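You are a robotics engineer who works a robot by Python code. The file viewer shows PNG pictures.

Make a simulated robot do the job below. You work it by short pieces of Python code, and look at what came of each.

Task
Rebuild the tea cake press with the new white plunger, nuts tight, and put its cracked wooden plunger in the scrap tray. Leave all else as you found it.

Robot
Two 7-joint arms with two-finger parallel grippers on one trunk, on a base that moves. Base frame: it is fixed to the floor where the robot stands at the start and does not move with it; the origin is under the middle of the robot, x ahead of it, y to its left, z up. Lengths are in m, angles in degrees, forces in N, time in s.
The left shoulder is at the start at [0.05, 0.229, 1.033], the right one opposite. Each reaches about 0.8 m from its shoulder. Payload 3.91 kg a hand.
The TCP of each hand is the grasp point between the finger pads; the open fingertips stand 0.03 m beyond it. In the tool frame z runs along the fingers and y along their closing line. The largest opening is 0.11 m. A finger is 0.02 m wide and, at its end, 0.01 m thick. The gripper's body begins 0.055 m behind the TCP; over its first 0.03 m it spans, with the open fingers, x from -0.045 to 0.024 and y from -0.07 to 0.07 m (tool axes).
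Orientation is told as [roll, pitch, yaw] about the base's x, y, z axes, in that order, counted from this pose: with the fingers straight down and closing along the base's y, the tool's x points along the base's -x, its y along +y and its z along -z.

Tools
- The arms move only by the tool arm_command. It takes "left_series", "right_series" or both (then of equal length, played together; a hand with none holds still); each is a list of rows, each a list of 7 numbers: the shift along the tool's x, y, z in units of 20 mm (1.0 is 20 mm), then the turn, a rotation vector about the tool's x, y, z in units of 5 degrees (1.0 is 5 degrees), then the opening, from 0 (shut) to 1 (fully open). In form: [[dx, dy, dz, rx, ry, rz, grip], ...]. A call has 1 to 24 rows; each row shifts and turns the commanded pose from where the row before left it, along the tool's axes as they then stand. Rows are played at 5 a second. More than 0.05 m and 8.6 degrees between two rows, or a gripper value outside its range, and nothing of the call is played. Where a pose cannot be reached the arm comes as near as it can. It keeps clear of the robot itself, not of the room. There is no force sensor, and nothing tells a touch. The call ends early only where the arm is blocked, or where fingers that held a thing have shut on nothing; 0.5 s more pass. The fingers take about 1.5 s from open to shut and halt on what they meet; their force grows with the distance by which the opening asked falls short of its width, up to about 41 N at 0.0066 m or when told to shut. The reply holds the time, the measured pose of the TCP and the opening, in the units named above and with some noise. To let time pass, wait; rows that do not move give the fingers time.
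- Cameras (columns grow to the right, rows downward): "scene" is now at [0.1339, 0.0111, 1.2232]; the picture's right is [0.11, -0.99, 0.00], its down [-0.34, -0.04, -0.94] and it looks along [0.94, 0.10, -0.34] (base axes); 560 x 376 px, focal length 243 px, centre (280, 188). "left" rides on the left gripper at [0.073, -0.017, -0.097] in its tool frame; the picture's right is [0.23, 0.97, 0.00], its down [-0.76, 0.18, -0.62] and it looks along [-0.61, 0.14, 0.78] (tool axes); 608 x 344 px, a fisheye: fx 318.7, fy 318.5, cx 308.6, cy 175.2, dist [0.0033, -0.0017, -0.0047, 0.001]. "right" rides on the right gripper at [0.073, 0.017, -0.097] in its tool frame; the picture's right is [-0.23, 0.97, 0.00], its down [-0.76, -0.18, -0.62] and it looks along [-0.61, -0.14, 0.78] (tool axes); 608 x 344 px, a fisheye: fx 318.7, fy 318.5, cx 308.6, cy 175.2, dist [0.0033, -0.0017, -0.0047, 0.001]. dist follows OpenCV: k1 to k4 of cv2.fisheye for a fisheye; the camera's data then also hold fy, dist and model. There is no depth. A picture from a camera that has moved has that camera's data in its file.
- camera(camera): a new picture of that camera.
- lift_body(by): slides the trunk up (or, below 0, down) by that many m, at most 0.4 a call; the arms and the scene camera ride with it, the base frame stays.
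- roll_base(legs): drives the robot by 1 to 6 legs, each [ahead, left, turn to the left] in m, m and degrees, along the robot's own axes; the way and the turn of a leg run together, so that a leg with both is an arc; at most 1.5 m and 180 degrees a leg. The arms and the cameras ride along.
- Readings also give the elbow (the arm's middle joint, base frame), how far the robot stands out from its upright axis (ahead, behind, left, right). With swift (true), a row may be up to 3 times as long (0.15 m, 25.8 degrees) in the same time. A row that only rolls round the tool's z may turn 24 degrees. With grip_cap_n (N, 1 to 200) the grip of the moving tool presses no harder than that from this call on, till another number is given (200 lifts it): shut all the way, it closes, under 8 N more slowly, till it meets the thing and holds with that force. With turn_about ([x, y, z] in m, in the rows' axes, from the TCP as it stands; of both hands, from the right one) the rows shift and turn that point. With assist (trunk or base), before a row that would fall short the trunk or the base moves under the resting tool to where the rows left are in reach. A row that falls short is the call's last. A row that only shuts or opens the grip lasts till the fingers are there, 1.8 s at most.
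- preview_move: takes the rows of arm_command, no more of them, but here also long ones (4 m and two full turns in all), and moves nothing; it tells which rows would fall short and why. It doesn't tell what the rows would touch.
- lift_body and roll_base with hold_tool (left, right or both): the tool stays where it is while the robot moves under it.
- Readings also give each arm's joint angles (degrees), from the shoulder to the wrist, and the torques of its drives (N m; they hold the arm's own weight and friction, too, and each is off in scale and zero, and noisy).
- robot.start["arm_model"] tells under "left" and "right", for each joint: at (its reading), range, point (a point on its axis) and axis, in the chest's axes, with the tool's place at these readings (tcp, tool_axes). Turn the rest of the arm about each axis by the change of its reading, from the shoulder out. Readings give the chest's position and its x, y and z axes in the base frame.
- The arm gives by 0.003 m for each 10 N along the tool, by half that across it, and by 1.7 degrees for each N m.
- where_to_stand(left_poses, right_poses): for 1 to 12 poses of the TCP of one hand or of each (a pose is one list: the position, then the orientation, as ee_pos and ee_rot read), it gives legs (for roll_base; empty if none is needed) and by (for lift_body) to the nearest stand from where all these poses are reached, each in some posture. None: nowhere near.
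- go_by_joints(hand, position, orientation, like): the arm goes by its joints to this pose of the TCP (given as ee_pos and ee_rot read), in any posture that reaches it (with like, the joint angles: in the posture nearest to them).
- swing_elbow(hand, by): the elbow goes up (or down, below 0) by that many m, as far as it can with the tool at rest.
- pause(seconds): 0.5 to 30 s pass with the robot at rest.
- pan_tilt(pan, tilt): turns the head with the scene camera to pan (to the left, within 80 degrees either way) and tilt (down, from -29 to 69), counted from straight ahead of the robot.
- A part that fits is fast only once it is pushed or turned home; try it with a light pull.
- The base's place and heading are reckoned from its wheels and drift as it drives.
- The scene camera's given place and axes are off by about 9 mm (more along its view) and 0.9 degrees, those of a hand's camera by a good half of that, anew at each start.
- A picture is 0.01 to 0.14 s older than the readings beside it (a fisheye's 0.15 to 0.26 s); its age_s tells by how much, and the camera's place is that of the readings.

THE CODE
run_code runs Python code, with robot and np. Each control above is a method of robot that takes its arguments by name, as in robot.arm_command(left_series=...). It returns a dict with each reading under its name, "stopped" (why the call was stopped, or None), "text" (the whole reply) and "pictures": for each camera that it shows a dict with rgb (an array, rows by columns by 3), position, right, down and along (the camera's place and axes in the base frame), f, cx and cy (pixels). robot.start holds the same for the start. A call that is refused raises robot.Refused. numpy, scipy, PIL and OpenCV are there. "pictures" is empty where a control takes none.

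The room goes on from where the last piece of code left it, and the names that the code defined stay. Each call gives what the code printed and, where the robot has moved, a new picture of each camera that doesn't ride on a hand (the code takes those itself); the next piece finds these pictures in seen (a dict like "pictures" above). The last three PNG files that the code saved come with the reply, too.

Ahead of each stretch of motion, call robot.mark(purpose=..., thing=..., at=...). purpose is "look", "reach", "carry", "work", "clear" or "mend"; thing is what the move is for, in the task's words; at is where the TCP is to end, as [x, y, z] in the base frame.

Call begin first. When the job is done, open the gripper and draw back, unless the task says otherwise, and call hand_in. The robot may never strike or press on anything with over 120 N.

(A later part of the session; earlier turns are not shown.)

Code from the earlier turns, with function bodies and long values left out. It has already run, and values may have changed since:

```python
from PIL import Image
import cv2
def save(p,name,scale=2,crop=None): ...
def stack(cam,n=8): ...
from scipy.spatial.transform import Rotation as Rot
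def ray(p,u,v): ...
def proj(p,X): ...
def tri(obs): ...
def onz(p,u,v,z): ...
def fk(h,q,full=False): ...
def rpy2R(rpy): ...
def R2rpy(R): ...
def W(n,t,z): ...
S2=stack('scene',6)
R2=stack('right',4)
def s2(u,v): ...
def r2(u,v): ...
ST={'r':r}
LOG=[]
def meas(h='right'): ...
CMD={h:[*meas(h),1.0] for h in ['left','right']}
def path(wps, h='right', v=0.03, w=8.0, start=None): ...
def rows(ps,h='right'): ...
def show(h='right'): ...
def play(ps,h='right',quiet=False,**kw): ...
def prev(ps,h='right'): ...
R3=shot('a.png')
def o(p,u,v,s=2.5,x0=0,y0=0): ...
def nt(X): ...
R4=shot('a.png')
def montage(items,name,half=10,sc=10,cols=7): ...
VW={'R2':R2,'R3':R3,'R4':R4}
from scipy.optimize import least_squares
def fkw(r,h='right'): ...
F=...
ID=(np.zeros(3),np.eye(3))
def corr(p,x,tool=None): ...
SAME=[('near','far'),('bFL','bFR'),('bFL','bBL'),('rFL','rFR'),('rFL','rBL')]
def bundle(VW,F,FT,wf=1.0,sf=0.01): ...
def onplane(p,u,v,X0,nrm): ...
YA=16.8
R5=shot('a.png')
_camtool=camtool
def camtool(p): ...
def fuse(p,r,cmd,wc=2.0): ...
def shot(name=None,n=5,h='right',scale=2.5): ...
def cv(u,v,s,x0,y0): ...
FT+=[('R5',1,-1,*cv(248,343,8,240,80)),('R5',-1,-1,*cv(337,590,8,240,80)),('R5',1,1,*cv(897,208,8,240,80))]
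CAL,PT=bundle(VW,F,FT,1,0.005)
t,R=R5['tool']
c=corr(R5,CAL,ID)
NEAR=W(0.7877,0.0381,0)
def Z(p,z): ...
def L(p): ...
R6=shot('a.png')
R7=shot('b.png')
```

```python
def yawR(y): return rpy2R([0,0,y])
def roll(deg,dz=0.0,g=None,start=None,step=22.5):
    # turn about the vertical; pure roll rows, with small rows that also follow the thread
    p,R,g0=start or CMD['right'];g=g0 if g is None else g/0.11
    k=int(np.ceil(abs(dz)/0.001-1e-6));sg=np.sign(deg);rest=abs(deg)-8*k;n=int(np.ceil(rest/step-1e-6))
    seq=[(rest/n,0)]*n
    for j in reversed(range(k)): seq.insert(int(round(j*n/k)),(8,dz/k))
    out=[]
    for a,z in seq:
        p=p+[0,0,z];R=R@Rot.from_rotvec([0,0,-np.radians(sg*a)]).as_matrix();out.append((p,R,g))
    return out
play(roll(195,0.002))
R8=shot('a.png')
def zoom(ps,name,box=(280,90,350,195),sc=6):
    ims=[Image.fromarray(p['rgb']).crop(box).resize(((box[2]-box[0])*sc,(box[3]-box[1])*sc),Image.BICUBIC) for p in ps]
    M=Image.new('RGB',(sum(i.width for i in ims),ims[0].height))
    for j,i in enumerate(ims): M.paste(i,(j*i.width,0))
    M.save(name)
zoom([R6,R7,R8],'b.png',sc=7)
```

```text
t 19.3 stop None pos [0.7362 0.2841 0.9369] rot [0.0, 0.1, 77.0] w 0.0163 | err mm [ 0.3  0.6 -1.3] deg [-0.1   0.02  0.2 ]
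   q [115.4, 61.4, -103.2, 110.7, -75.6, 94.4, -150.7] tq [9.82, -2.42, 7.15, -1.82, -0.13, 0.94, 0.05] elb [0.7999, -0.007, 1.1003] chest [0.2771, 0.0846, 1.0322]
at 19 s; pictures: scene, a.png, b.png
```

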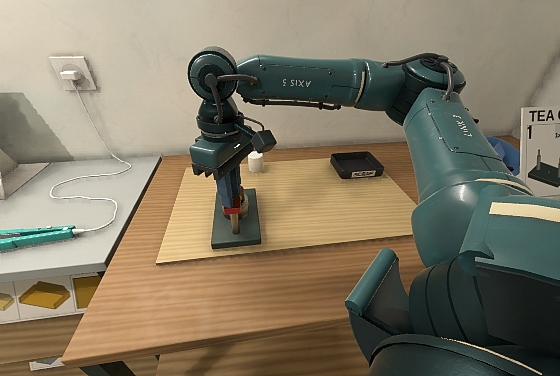

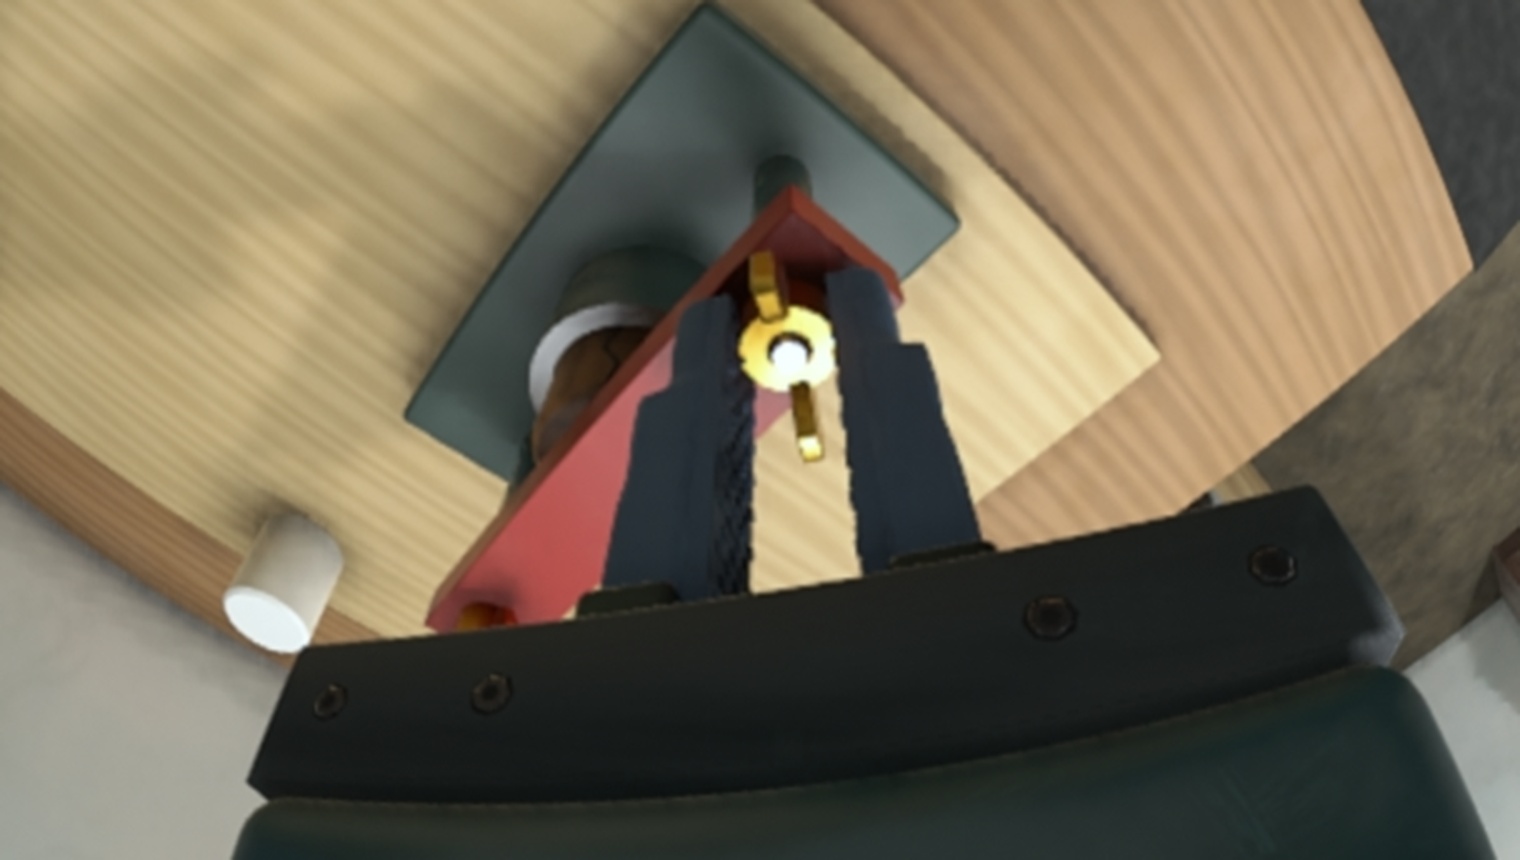

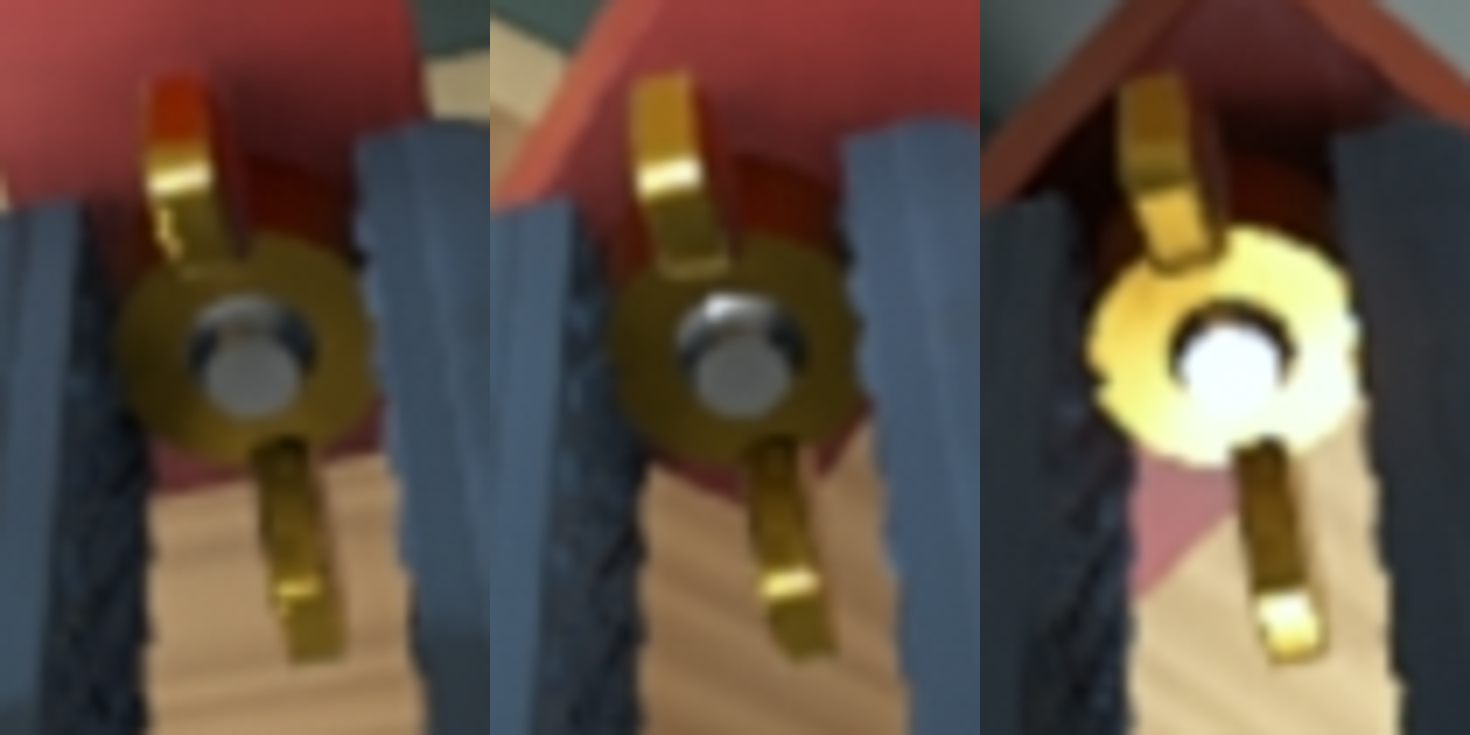

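```python
S8=stack('scene',6)
p,R,g=CMD['right']
play(path([(p+[0,0,0.003],yawR(YA+60+14),0.0)]))
R9=shot('a.png');S9=stack('scene',6)
zoom([R7,R8,R9],'b.png',sc=7)
zoom([S2,S8,S9],'c.png',(200,170,270,260),7)
for q in [R5,R6,R7,R8,R9]: print(_camtool(q)[0],q['tcp'][0])
```

```text
t 20.1 stop None pos [0.7361 0.2841 0.9369] rot [0.1, 0.1, 91.0] w 0.0163 | err mm [ 0.2  0.6 -4.3] deg [-0.1  0.1  0.2]
   q [114.2, 61.5, -101.6, 110.7, -75.9, 95.1, -164.6] tq [13.04, -2.38, 10.16, -2.6, -0.39, 0.35, 0.04] elb [0.8012, -0.0041, 1.0964] chest [0.2775, 0.0846, 1.0321]
[0.7369 0.2846 0.9393] [0.7359 0.2834 0.938 ]
[0.7355 0.2855 0.9366] [0.7353 0.284  0.9378]
[0.7357 0.2841 0.9369] [0.7356 0.2836 0.938 ]
[0.737  0.2853 0.938 ] [0.7362 0.2841 0.9369]
[0.7369 0.2847 0.9373] [0.7361 0.2841 0.9369]
at 20 s; pictures: scene, a.png, b.png, c.png
```

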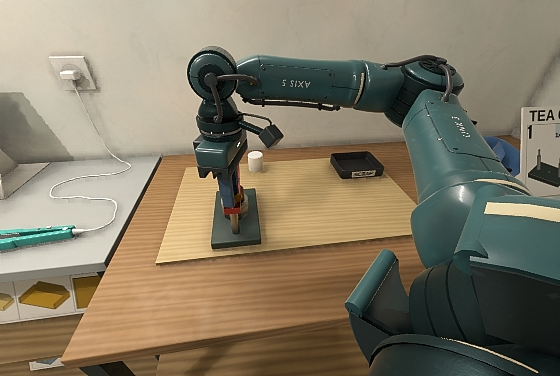

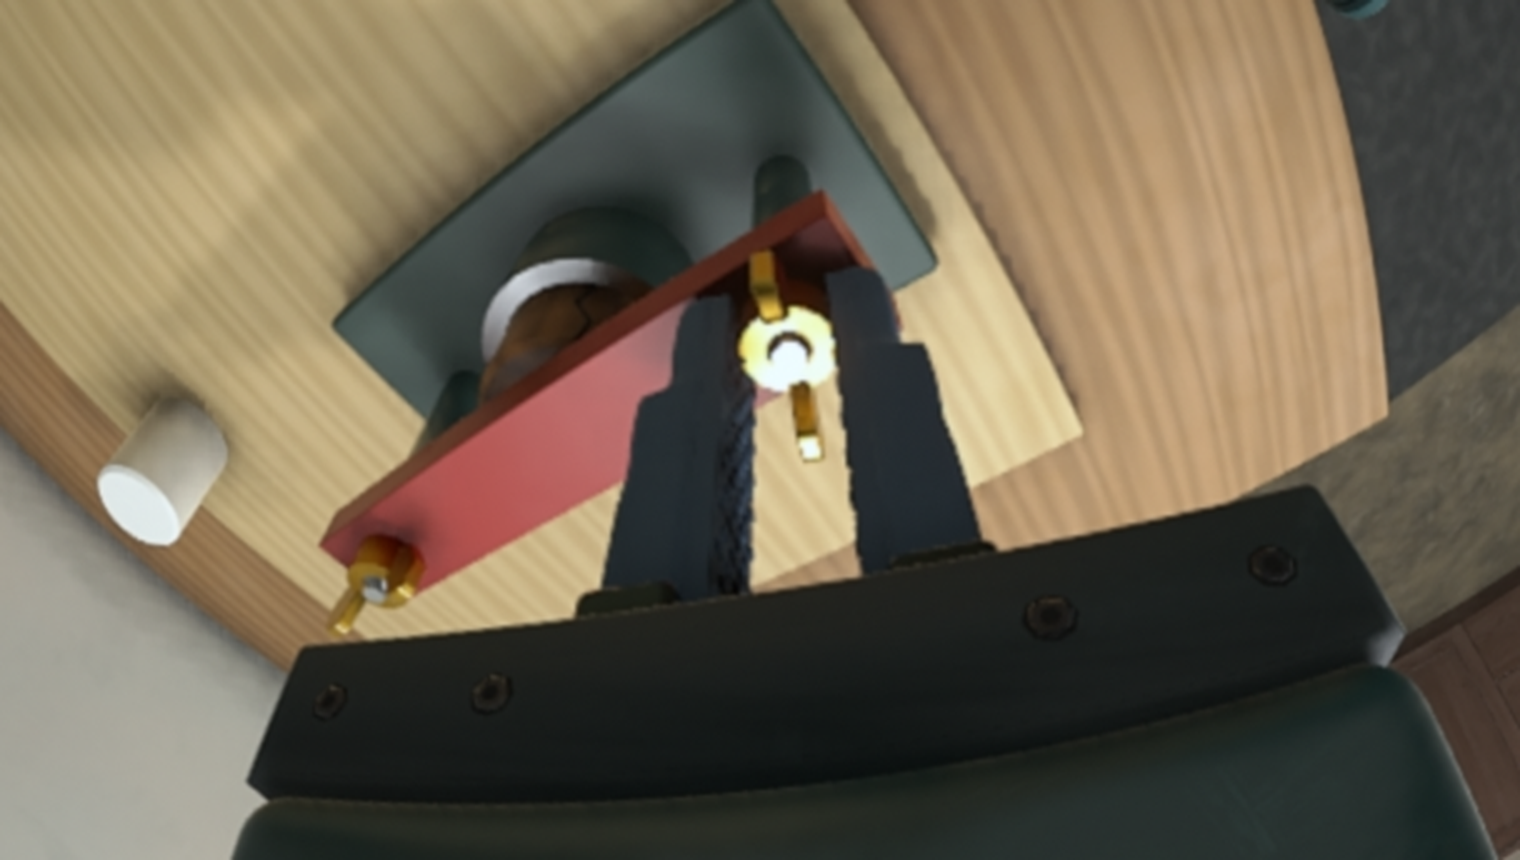

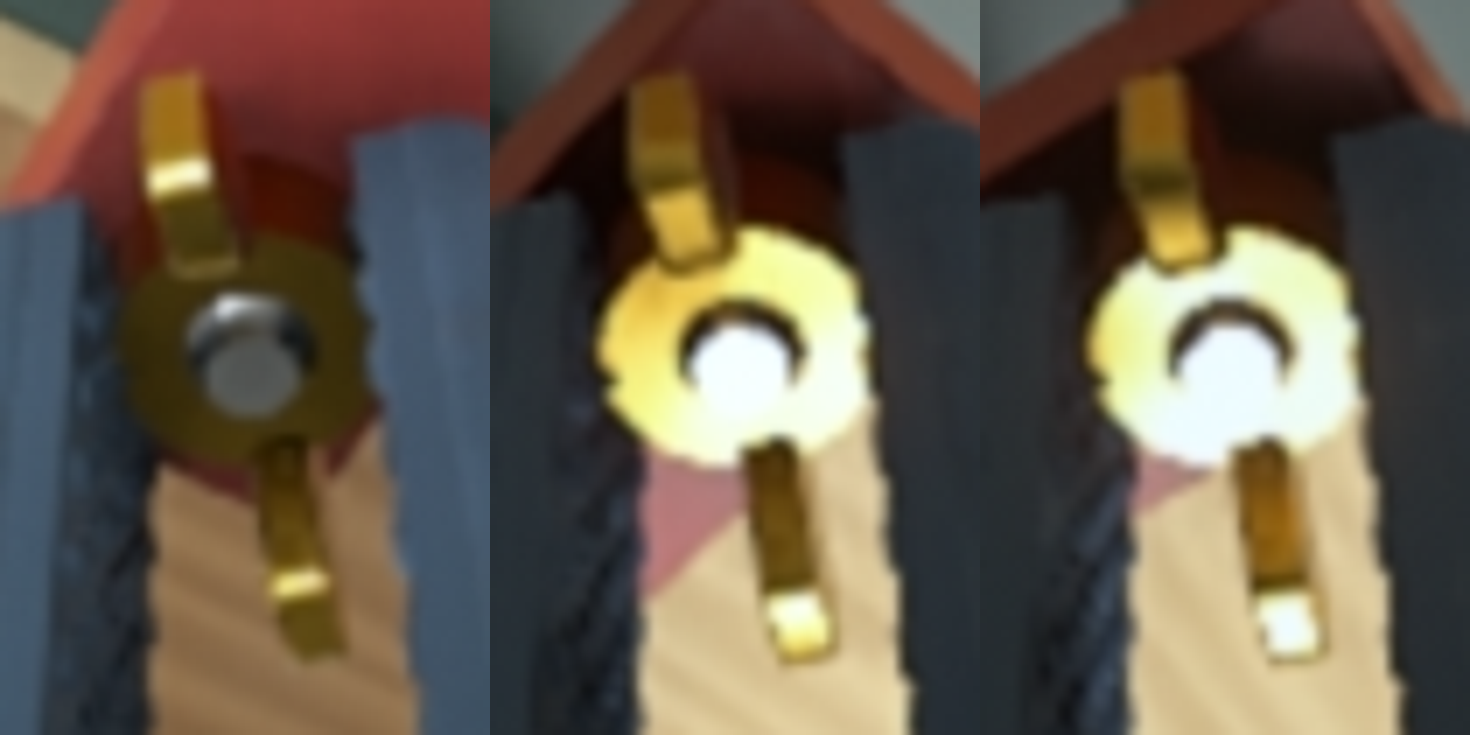

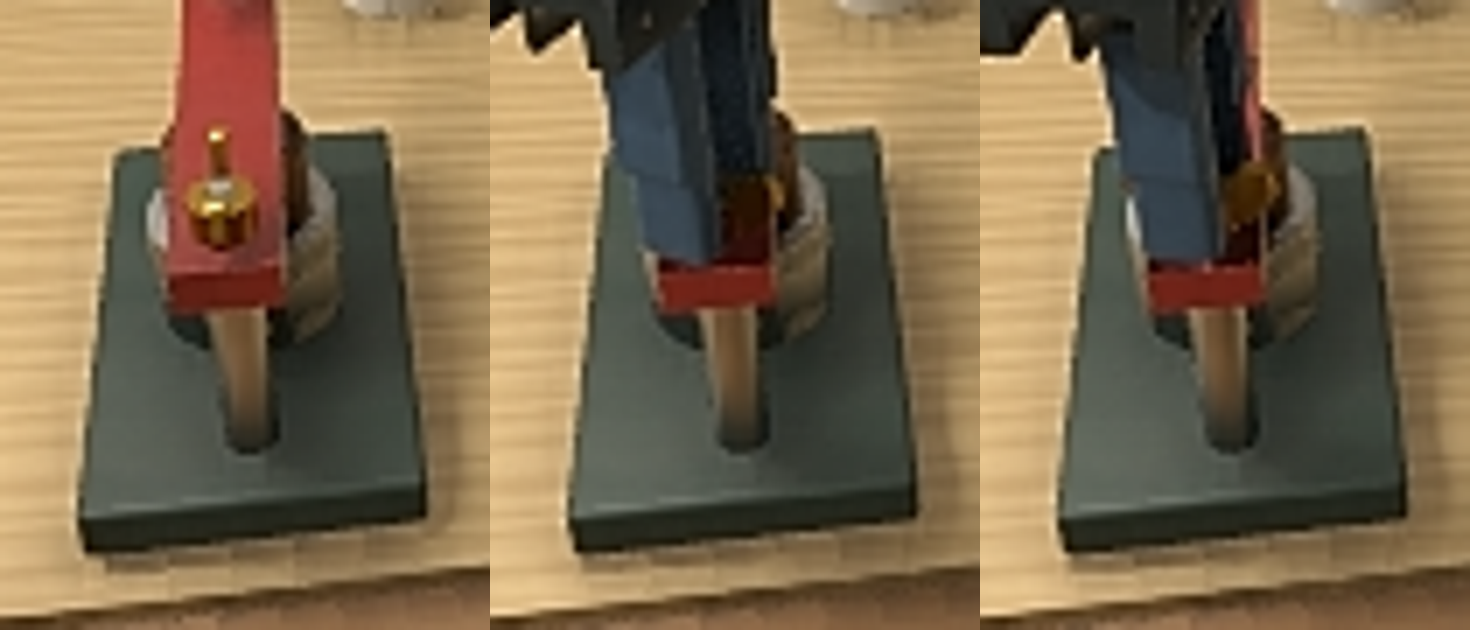

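```python
def cur_yaw(): return R2rpy(CMD['right'][1])[2]
def stroke(P0,z,deg,dz,back=180):
    p,R,g=CMD['right'];ps=[]
    ps+=[(Z(P0,z),R,g),(Z(P0,z),R,0.05/0.11)]
    ps+=roll(-np.sign(deg)*back,start=ps[-1])
    ps+=[(ps[-1][0],ps[-1][1],0.0)]
    ps+=roll(deg,dz,start=ps[-1],step=23.5)
    return ps
NEAR=W(0.7879,0.0384,0)
ps=stroke(NEAR,0.937,180,0.003);print(len(ps))
play(ps)
R10=shot('a.png');zoom([R7,R9,R10],'b.png',sc=7);print(_camtool(R10)[0])
```

```text
21
t 25.9 stop None pos [0.7361 0.284  0.9373] rot [-0.2, -0.1, 91.0] w 0.0163 | err mm [ 0.1  0.1 -2.7] deg [ 0.1 -0.2  0.2]
   q [115.0, 61.5, -102.6, 110.9, -75.8, 94.7, -164.5] tq [10.31, -2.08, 7.88, -1.08, 0.35, 0.69, 0.08] elb [0.8015, -0.0071, 1.1002] chest [0.2778, 0.0831, 1.0344]
[0.7371 0.2842 0.9381]
at 26 s; pictures: scene, a.png, b.png
```

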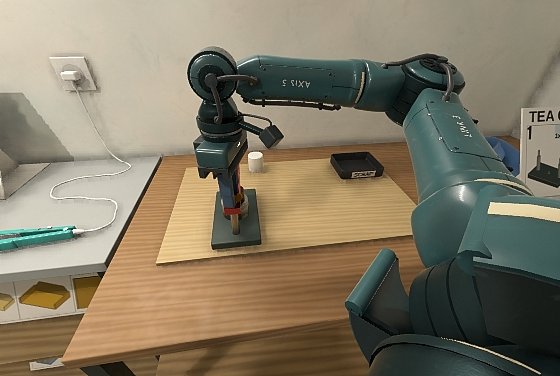

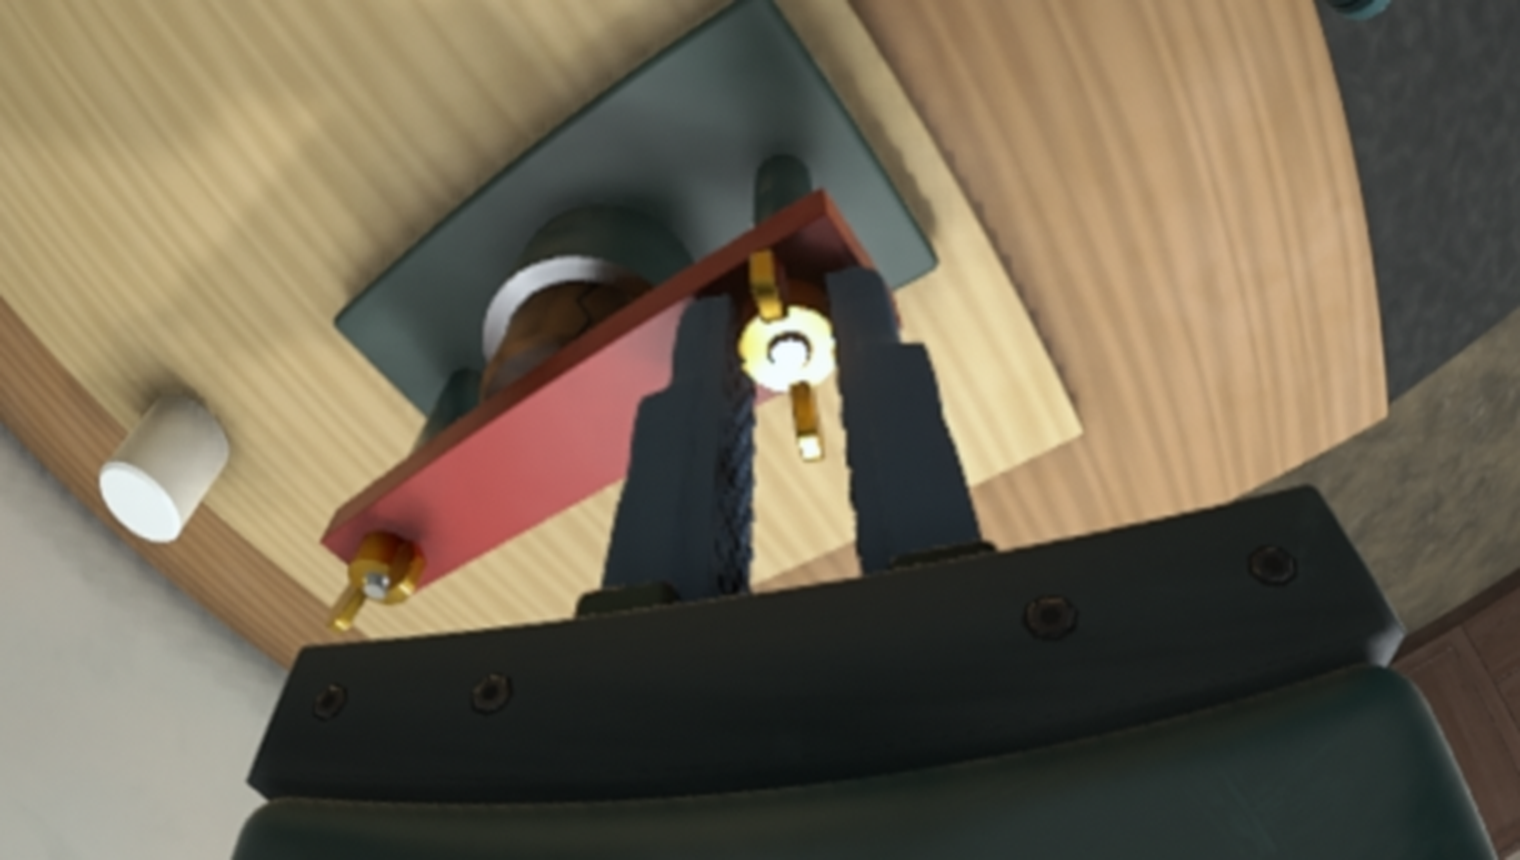

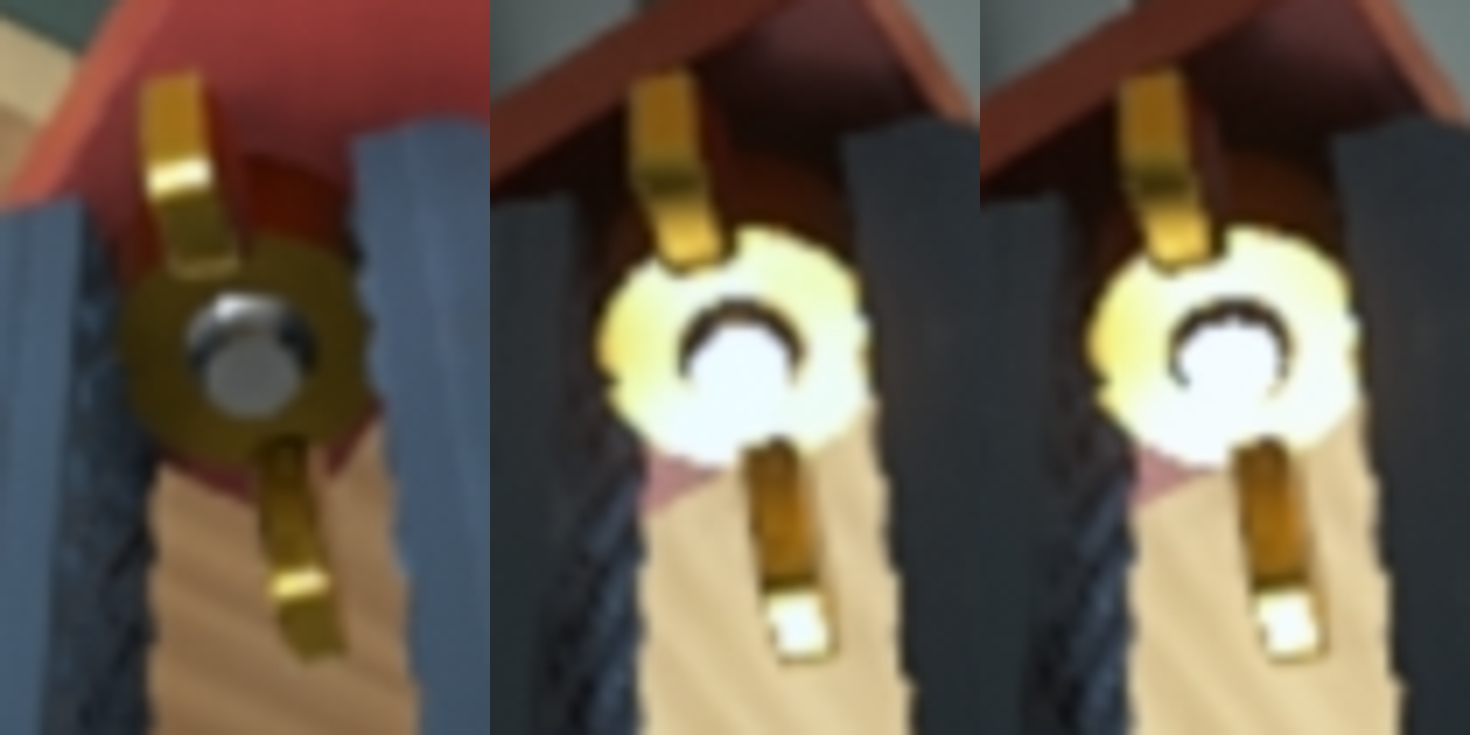

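```python
def zest(q): return (_camtool(q)[0][2]+q['tcp'][0][2])/2
tot=434;z=0.9377;SH=[R10]
for i in range(2):
    r=play(stroke(NEAR,z,180,0.003));tot+=180
    q=shot('a.png');SH.append(q);print(tot,'z',zest(q),'cmd',CMD['right'][0][2])
    z+=0.00065
    if r['stopped'] or CMD['right'][0][2]-zest(q)<0.0012: break
zoom(SH[-3:],'b.png',sc=7)
```

```text
t 31.6 stop None pos [0.7361 0.2838 0.9368] rot [-0.2, -0.2, 91.0] w 0.0163 | err mm [ 0.1 -0.1 -3.9] deg [ 0.2 -0.2  0.2]
   q [115.0, 61.6, -102.5, 111.0, -75.8, 94.6, -164.5] tq [10.98, -2.91, 8.78, -1.05, 0.4, 0.72, 0.06] elb [0.8036, -0.0074, 1.0997] chest [0.2779, 0.0832, 1.034]
614 z 0.9369155774793108 cmd 0.9407
t 37.9 stop None pos [0.7352 0.2841 0.9396] rot [-0.2, -0.2, 91.0] w 0.0163 | err mm [-0.8  0.2 -1.8] deg [ 0.2 -0.2  0.2]
   q [115.0, 61.5, -102.3, 110.9, -75.7, 94.9, -164.5] tq [10.49, -3.27, 8.2, -0.79, 0.46, 0.01, 0.12] elb [0.8012, -0.0062, 1.1004] chest [0.2778, 0.0828, 1.034]
794 z 0.9394213086369152 cmd 0.94135
at 38 s; pictures: scene, a.png, b.png
```

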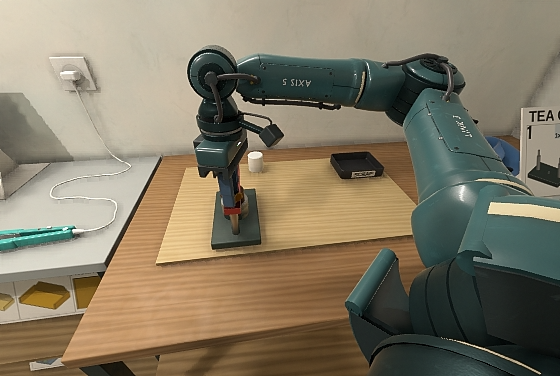

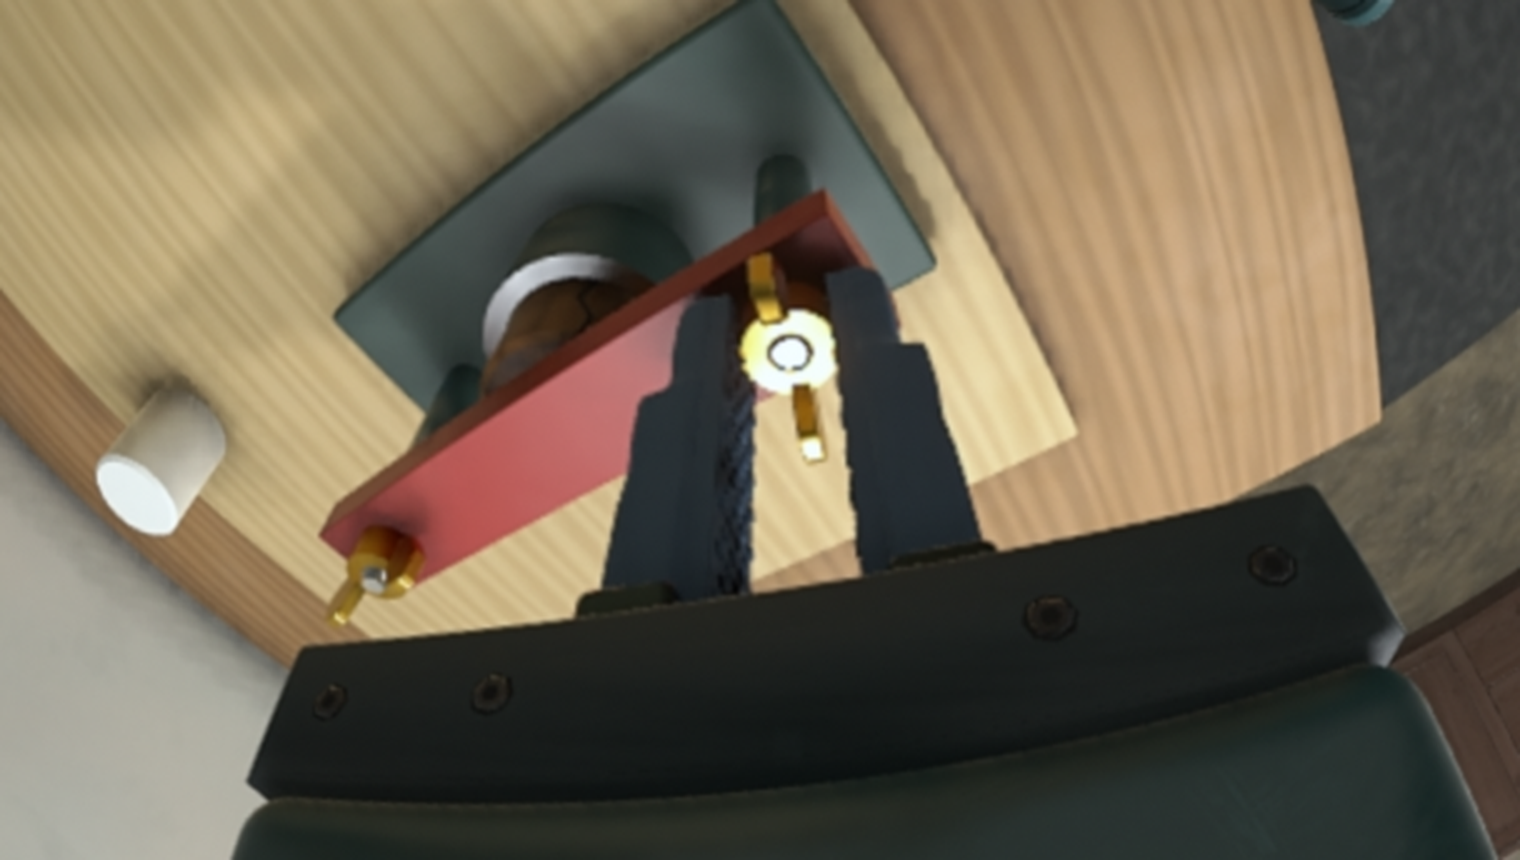

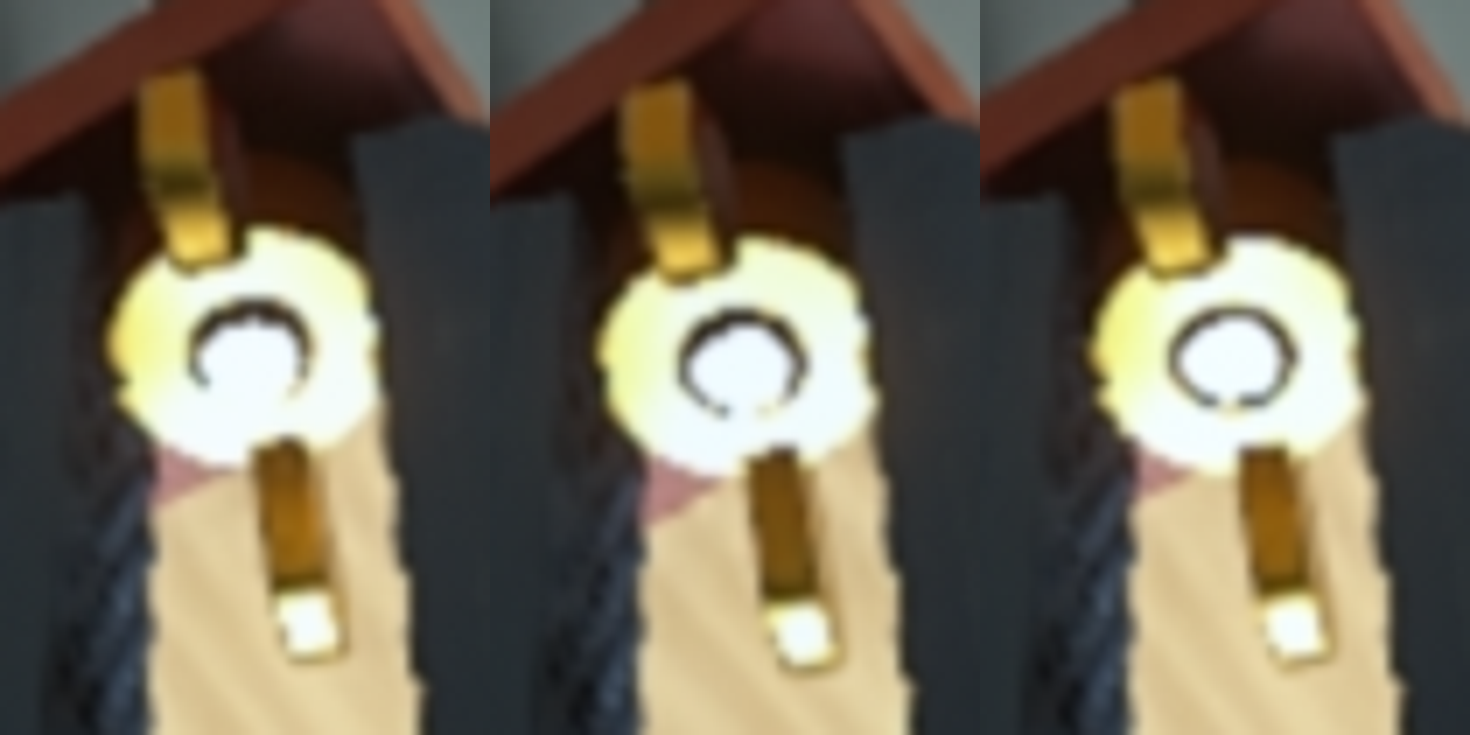

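```python
VW.update(R7=R7,R8=R8,R9=R9)
for q in [R7,R8,R9]:
    q['tool']=(np.array([(q['tool'][0][0]),q['tool'][0][1],zest(q)]),q['tool'][1])
F['R7']=dict(near=(790,358),mat=(297,79),tab=(94,313),bFL=(593,178))
F['R8']=dict(near=(790,357),mat=(1162,356),tab=(1474,270),bFL=(961,227),bBR=(404,419),white=(267,619),rBR=(424,625),rFR=(793,211))
F['R9']=dict(near=(790,357),mat=(1083,435),tab=(1389,414),bFL=(938,267),bBR=(332,326),white=(139,505),rBR=(319,545),far=(372,593),rFR=(825,216))
montage([(k+n,*o(VW[k],*uv)) for k in ['R7','R8','R9'] for n,uv in F[k].items()],'a.png')
SAME+=[('bFL','bBR'),('rFL','rBR')]
CAL,PT=bundle(VW,F,FT,1,0.005)
def track(ref,q,fe):
    g0=cv2.cvtColor(ref['rgb'],cv2.COLOR_RGB2GRAY);g1=cv2.cvtColor(q['rgb'],cv2.COLOR_RGB2GRAY)
    ns=[n for n in fe if n!='near'];p0=np.array([o(ref,*fe[n])[1:] for n in ns],np.float32)
    p1,st,er=cv2.calcOpticalFlowPyrLK(g0,g1,p0,None,winSize=(13,13),maxLevel=2)
    t,R=ref['tool'];c=corr(ref,CAL);X=[]
    for n,uv in zip(ns,p0):
        a,d=ray(c,*uv);X.append(a+d*((PT[n]-a)@d))
    s=least_squares(lambda x:(proj(corr(q,CAL,(t+x[:3],Rot.from_rotvec(x[3:]).as_matrix()@R)),np.array(X))-p1).ravel(),np.zeros(6),x_scale=0.001,loss='soft_l1',f_scale=0.3)
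    return s.x*1000,s.cost
for q in SH: print(track(R9,q,F['R9']))
```

```text
cost 376.3518860869053 191 cal [ 0.0054 -0.0006 -0.0066  0.01   -0.0008  0.0087  0.0209  0.0098 -0.0154
  0.0093  0.0305  0.0006] sd [0.0007 0.0003 0.0013 0.0037 0.0039 0.002  0.003  0.0041 0.0036 0.0001
 0.001  0.0002]
[[-0.0009 -0.0021  0.0012 -0.0102  0.0036  0.0061]
 [ 0.0007  0.0009  0.0001 -0.0015  0.0073  0.0118]
 [-0.0006 -0.0008 -0.0012 -0.0041 -0.0019  0.0082]
 [-0.0007  0.     -0.0005 -0.0026  0.0013  0.0039]
 [ 0.0001  0.0001  0.0005  0.0008 -0.0038 -0.0043]
 [ 0.001   0.0006  0.      0.0071  0.001  -0.0247]
 [ 0.0005  0.0013 -0.0002  0.0052  0.0001 -0.005 ]]
bBL [0.8633 0.3716 0.8277] [0.9363 0.0818 0.8277] [0.0009 0.0007 0.0013]
bBR [0.8934 0.2941 0.8277] [ 0.9405 -0.0013  0.8277] [0.0009 0.0007 0.0013]
bFL [0.698  0.3214 0.8277] [0.7636 0.086  0.8277] [0.0004 0.0003 0.0013]
bFR [0.7273 0.2308 0.8278] [ 0.763  -0.0092  0.8278] [0.0005 0.0005 0.0013]
far [0.8513 0.324  0.9211] [0.91   0.0403 0.9211] [0.0007 0.0005 0.0011]
mat [0.6479 0.414  0.8081] [0.7451 0.1897 0.8081] [0.0005 0.0006 0.0014]
near [0.7363 0.2838 0.9197] [0.7882 0.0382 0.9197] [0.0003 0.0003 0.0011]
rBL [0.8666 0.3388 0.9055] [0.9291 0.0495 0.9055] [0.0009 0.0007 0.0012]
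rBR [0.8753 0.3216 0.9054] [0.932  0.0305 0.9054] [0.001  0.0007 0.0012]
rFL [0.7152 0.2921 0.9054] [0.7707 0.0528 0.9054] [0.0004 0.0003 0.0011]
rFR [0.725  0.2645 0.9059] [0.7714 0.0234 0.9059] [0.0004 0.0004 0.0011]
tab [0.4822 0.4536 0.7965] [0.6002 0.2792 0.7965] [0.001  0.0009 0.0016]
white [0.9815 0.3157 0.8759] [ 1.031  -0.0084  0.8759] [0.0016 0.0008 0.0014]
(array([-0.0865,  0.0185,  0.8447, -0.7109, -2.7803,  2.2121]), np.float64(0.25231675521594654))
(array([  0.1772,  -0.0359,   0.8967,  -3.0517,  -0.5225, -58.7697]), np.float64(0.3069491415742304))
(array([-0.2032, -0.489 ,  2.0997,  0.3445, -2.8025, 13.6485]), np.float64(0.37499108976149853))
at 38 s; pictures: a.png
```

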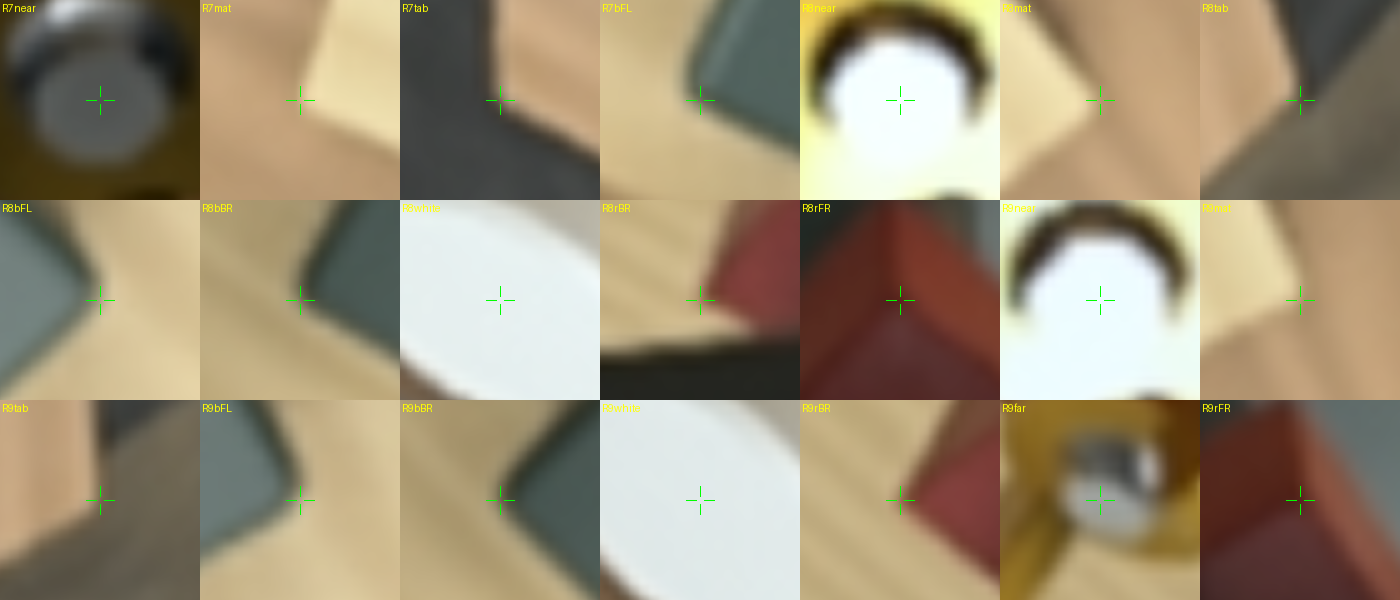

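```python
R3['lag']=np.r_[(W(0.79,0.115,1.0)-R2['tcp'][0])/17,0,0,np.radians(-7.6)]
R4['lag']=np.r_[(W(0.7975,0.037,0.975)-W(0.79,0.115,1.0))/12,0,0,np.radians(-7.5)]
R5['lag']=np.r_[0,0,-0.007,0,0,0]
R7['lag']=np.r_[0,0,0,0,0,np.radians(7.5)];R8['lag']=np.r_[0,0,0,0,0,np.radians(22)];R9['lag']=np.r_[0,0,0,0,0,np.radians(7)]
def bundle(VW,F,FT,wf=1.0,sf=0.003,verbose=True):
    names=sorted({n for k in F for n in F[k] if sum(n in F[j] for j in F)>1});ks=list(VW)
    X0=[tri([o(VW[k],*F[k][n]) for k in F if n in F[k]])[0] for n in names];m=12+7*len(ks)
    def res(x):
        c=x[:9];a,zt_,dw=x[9:12];D=x[12:m].reshape(-1,7);X=x[m:].reshape(-1,3)
        out=[c[:3]/0.004,c[3:6]/0.007,c[6:]/sf,[(a-0.01)/0.002,(zt_-0.03)/0.001,dw/0.001],(D[:,:3]/0.0005).ravel(),(D[:,3:6]/0.002).ravel(),(D[:,6]-0.08)/0.1]
        out.append([(X[names.index(a_)][2]-X[names.index(b_)][2])/0.0003 for a_,b_ in SAME if a_ in names and b_ in names])
        for k in F:
            t,R=camtool(VW[k]);d=D[ks.index(k)];d=d[:6]-d[6]*VW[k].get('lag',np.zeros(6));q=corr(VW[k],c,(t+d[:3],Rot.from_rotvec(d[3:]).as_matrix()@R))
            for n,uv in F[k].items():
                if n in names: out.append((proj(q,X[names.index(n)])[0]-o(q,*uv)[1:])/0.5)
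        for k,sx,sy,u,v in FT:
            q=corr(VW[k],c,ID);out.append(wf*(proj(q,[sx*a,sy*(VW[k]['w']/2+dw),zt_])[0]-o(q,u,v)[1:])/0.8)
        return np.concatenate(out)
    s=least_squares(res,np.r_[np.zeros(9),0.01,0.03,0,np.zeros(7*len(ks)),np.ravel(X0)],x_scale='jac')
    sd=np.sqrt(np.diag(np.linalg.inv(s.jac.T@s.jac)))
    print('cost',s.cost,len(s.fun),'cal',s.x[:12],'sd',sd[:12])
    if verbose: print(s.x[12:m].reshape(-1,7))
    X=s.x[m:].reshape(-1,3)
    for n,x,e in zip(names,X,sd[m:].reshape(-1,3)): print(n,x,nt(x),e)
    return s.x[:9],dict(zip(names,X))
CAL,PT=bundle(VW,F,FT)
```

```text
cost 33.94186657026377 198 cal [ 0.0042 -0.0027 -0.0055 -0.0004  0.0019  0.0028 -0.0006  0.0005 -0.0015
  0.0095  0.0303  0.0009] sd [0.0006 0.0003 0.0012 0.0031 0.0029 0.0019 0.0025 0.0028 0.0027 0.0001
 0.001  0.0002]
[[ 0.0001 -0.      0.0001 -0.001   0.0008  0.0011  0.08  ]
 [-0.0001 -0.0002  0.0001 -0.0008  0.0004  0.0002  0.1816]
 [-0.     -0.0004 -0.0001 -0.001  -0.0019  0.0001  0.0142]
 [-0.      0.0004 -0.0002 -0.0003  0.0005 -0.      0.0303]
 [ 0.0001  0.0003 -0.0001  0.0006  0.0001 -0.0002  0.1312]
 [ 0.     -0.0002 -0.      0.0008 -0.0001 -0.0001  0.2186]
 [-0.0001  0.0001  0.0003  0.0012 -0.0005 -0.0012  0.4492]]
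bBL [0.867  0.3761 0.8255] [0.9413 0.0848 0.8255] [0.0009 0.0008 0.0013]
bBR [0.8958 0.2848 0.8255] [ 0.9399 -0.0109  0.8255] [0.0009 0.0007 0.0013]
bFL [0.6977 0.3224 0.8255] [0.7636 0.087  0.8255] [0.0003 0.0003 0.0012]
bFR [0.7283 0.2298 0.8256] [ 0.7636 -0.0105  0.8256] [0.0005 0.0005 0.0012]
far [0.8581 0.3229 0.9183] [0.9161 0.0371 0.9183] [0.0007 0.0005 0.0011]
mat [0.649  0.4168 0.8078] [0.747  0.192  0.8078] [0.0005 0.0005 0.0013]
near [0.736  0.2839 0.9183] [0.7879 0.0384 0.9183] [0.0003 0.0003 0.0011]
rBL [0.8706 0.3414 0.9045] [0.9338 0.0507 0.9045] [0.0009 0.0007 0.0011]
rBR [0.879  0.3147 0.9045] [0.9333 0.0228 0.9045] [0.001  0.0007 0.0011]
rFL [0.7149 0.2924 0.9045] [0.7705 0.0532 0.9045] [0.0003 0.0003 0.0011]
rFR [0.7239 0.2644 0.9045] [0.7703 0.0237 0.9045] [0.0003 0.0003 0.0011]
tab [0.4824 0.4588 0.7992] [0.6021 0.2841 0.7992] [0.0009 0.0009 0.0015]
white [1.0176 0.3124 0.8568] [ 1.0642 -0.0229  0.8568] [0.0024 0.0009 0.0017]
at 38 s; pictures: none, as the robot has not moved
```

```python
YA=17.7
def stroke(P0,z,deg,dz,back=180):
    p,R,g=CMD['right'];ps=[]
    ps+=[(Z(P0,z),R,g),(Z(P0,z),R,0.05/0.11)]
    ps+=roll(-np.sign(deg)*back,start=ps[-1])
    ps+=[(ps[-1][0],ps[-1][1],0.0)]
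    ps+=roll(deg,dz,start=ps[-1],step=23.5)
    return ps+[ps[-1]]
z=0.9395;zprev=2.1
for i in range(2):
    r=play(stroke(NEAR,z,180,0.003));tot+=180
    q=shot('a.png');SH.append(q);d,c=track(R9,q,F['R9']);print(tot,'z',zest(q),'cmd',CMD['right'][0][2],d,c)
    z+=0.00065
    if r['stopped'] or d[2]-zprev>1.8: break
    zprev=d[2]
zoom(SH[-3:],'b.png',sc=7)
```

```text
t 43.8 stop None pos [0.7361 0.2832 0.9416] rot [-0.2, -0.2, 90.9] w 0.0163 | err mm [ 0.1 -0.7 -0.9] deg [ 0.2 -0.2  0.1]
   q [114.4, 61.6, -101.3, 110.8, -75.8, 95.4, -164.4] tq [9.57, -2.11, 7.45, -0.55, 0.56, 0.56, 0.02] elb [0.8015, -0.008, 1.0983] chest [0.2777, 0.083, 1.0339]
974 z 0.9414262986043076 cmd 0.9425 [  0.1903  -0.1244   4.0272  -3.2494  -0.7911 -37.2956] 0.27433140297101
at 44 s; pictures: scene, a.png, b.png
```

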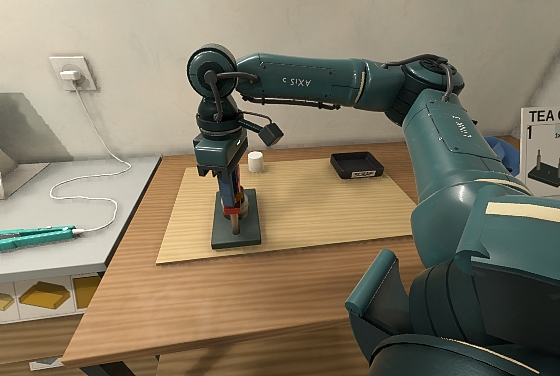

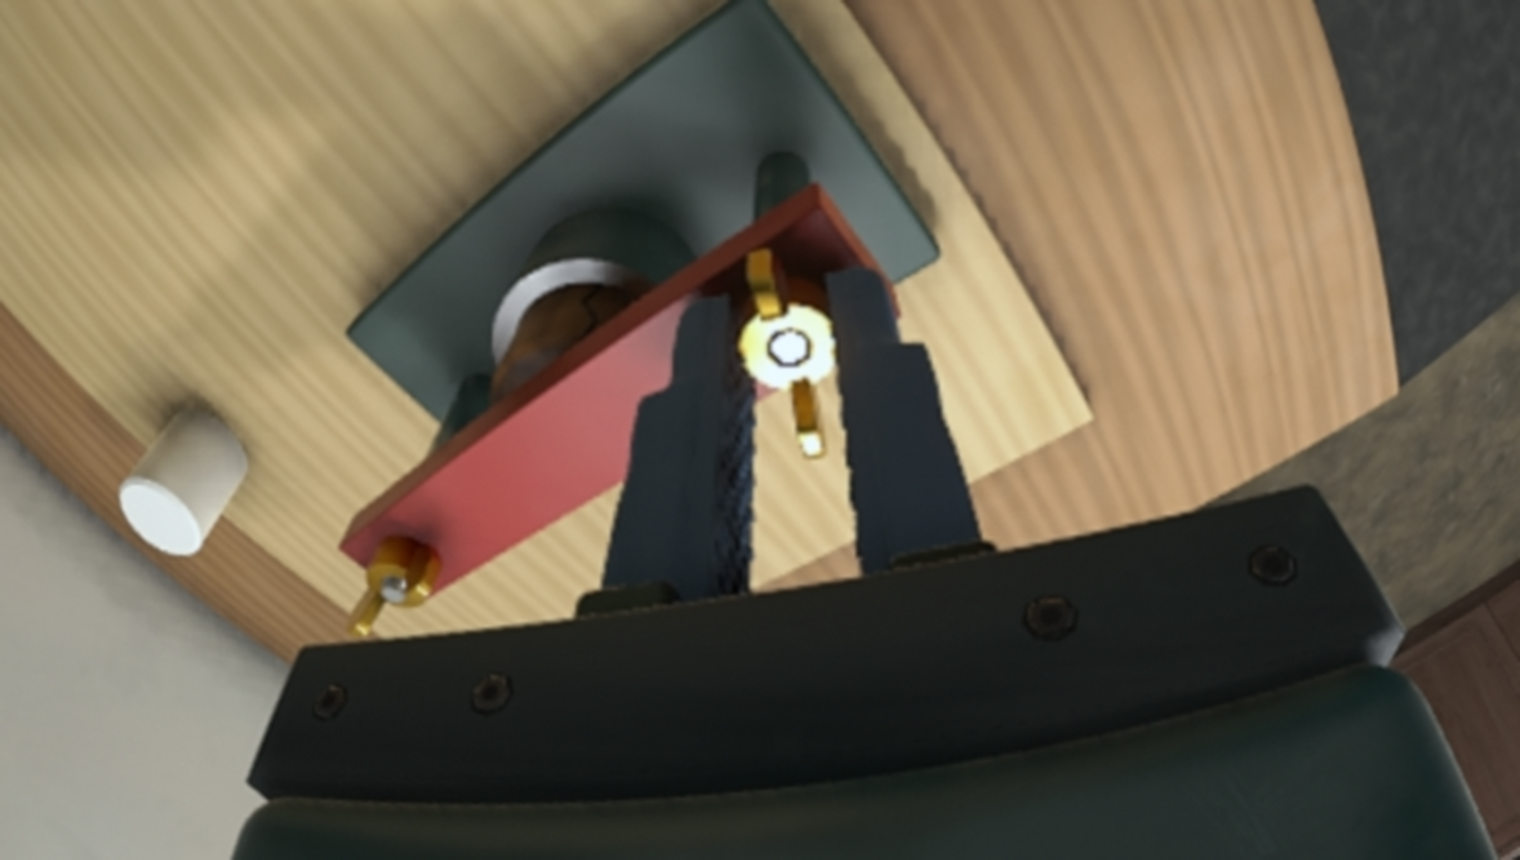

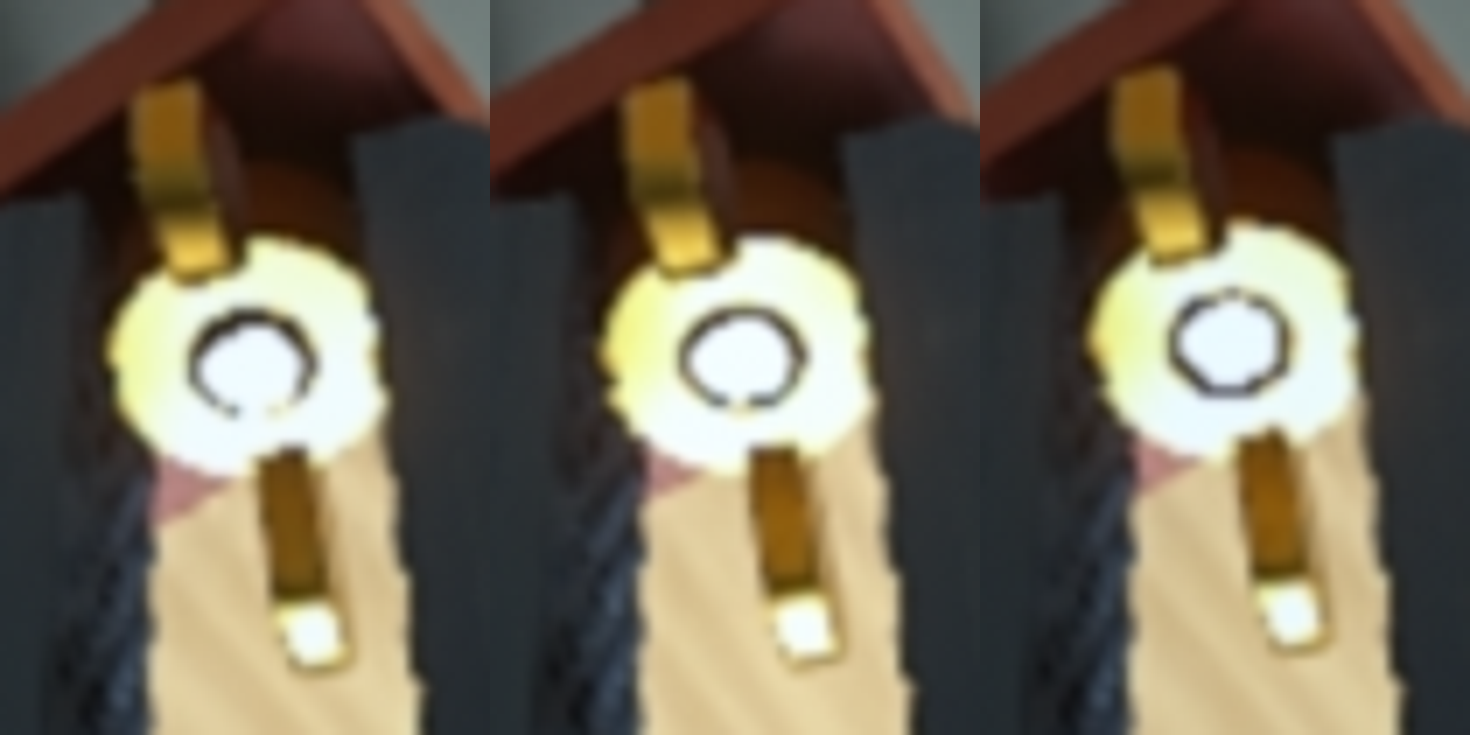

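```python
p,R,g=CMD['right']
play([(p+[0,0,0.003],R,g)])
q=shot('a.png');SH.append(q);d,c=track(R9,q,F['R9']);print(tot,'z',zest(q),'cmd',CMD['right'][0][2],d,c)
zoom(SH[-3:],'b.png',sc=7)
```

```text
t 44.3 stop None pos [0.7361 0.2832 0.9417] rot [-0.1, -0.2, 91.1] w 0.0163 | err mm [ 0.1 -0.7 -3.8] deg [ 0.2 -0.1  0.3]
   q [114.4, 61.6, -101.3, 110.7, -75.7, 95.5, -164.6] tq [12.58, -1.94, 8.94, -1.94, 0.2, 0.91, 0.11] elb [0.7996, -0.0086, 1.0971] chest [0.2775, 0.0837, 1.0329]
974 z 0.9418673337097916 cmd 0.9455 [-0.2736 -0.2328  3.7567  0.7619 -2.1565 57.0698] 0.8338500628294413
at 44 s; pictures: scene, a.png, b.png
```

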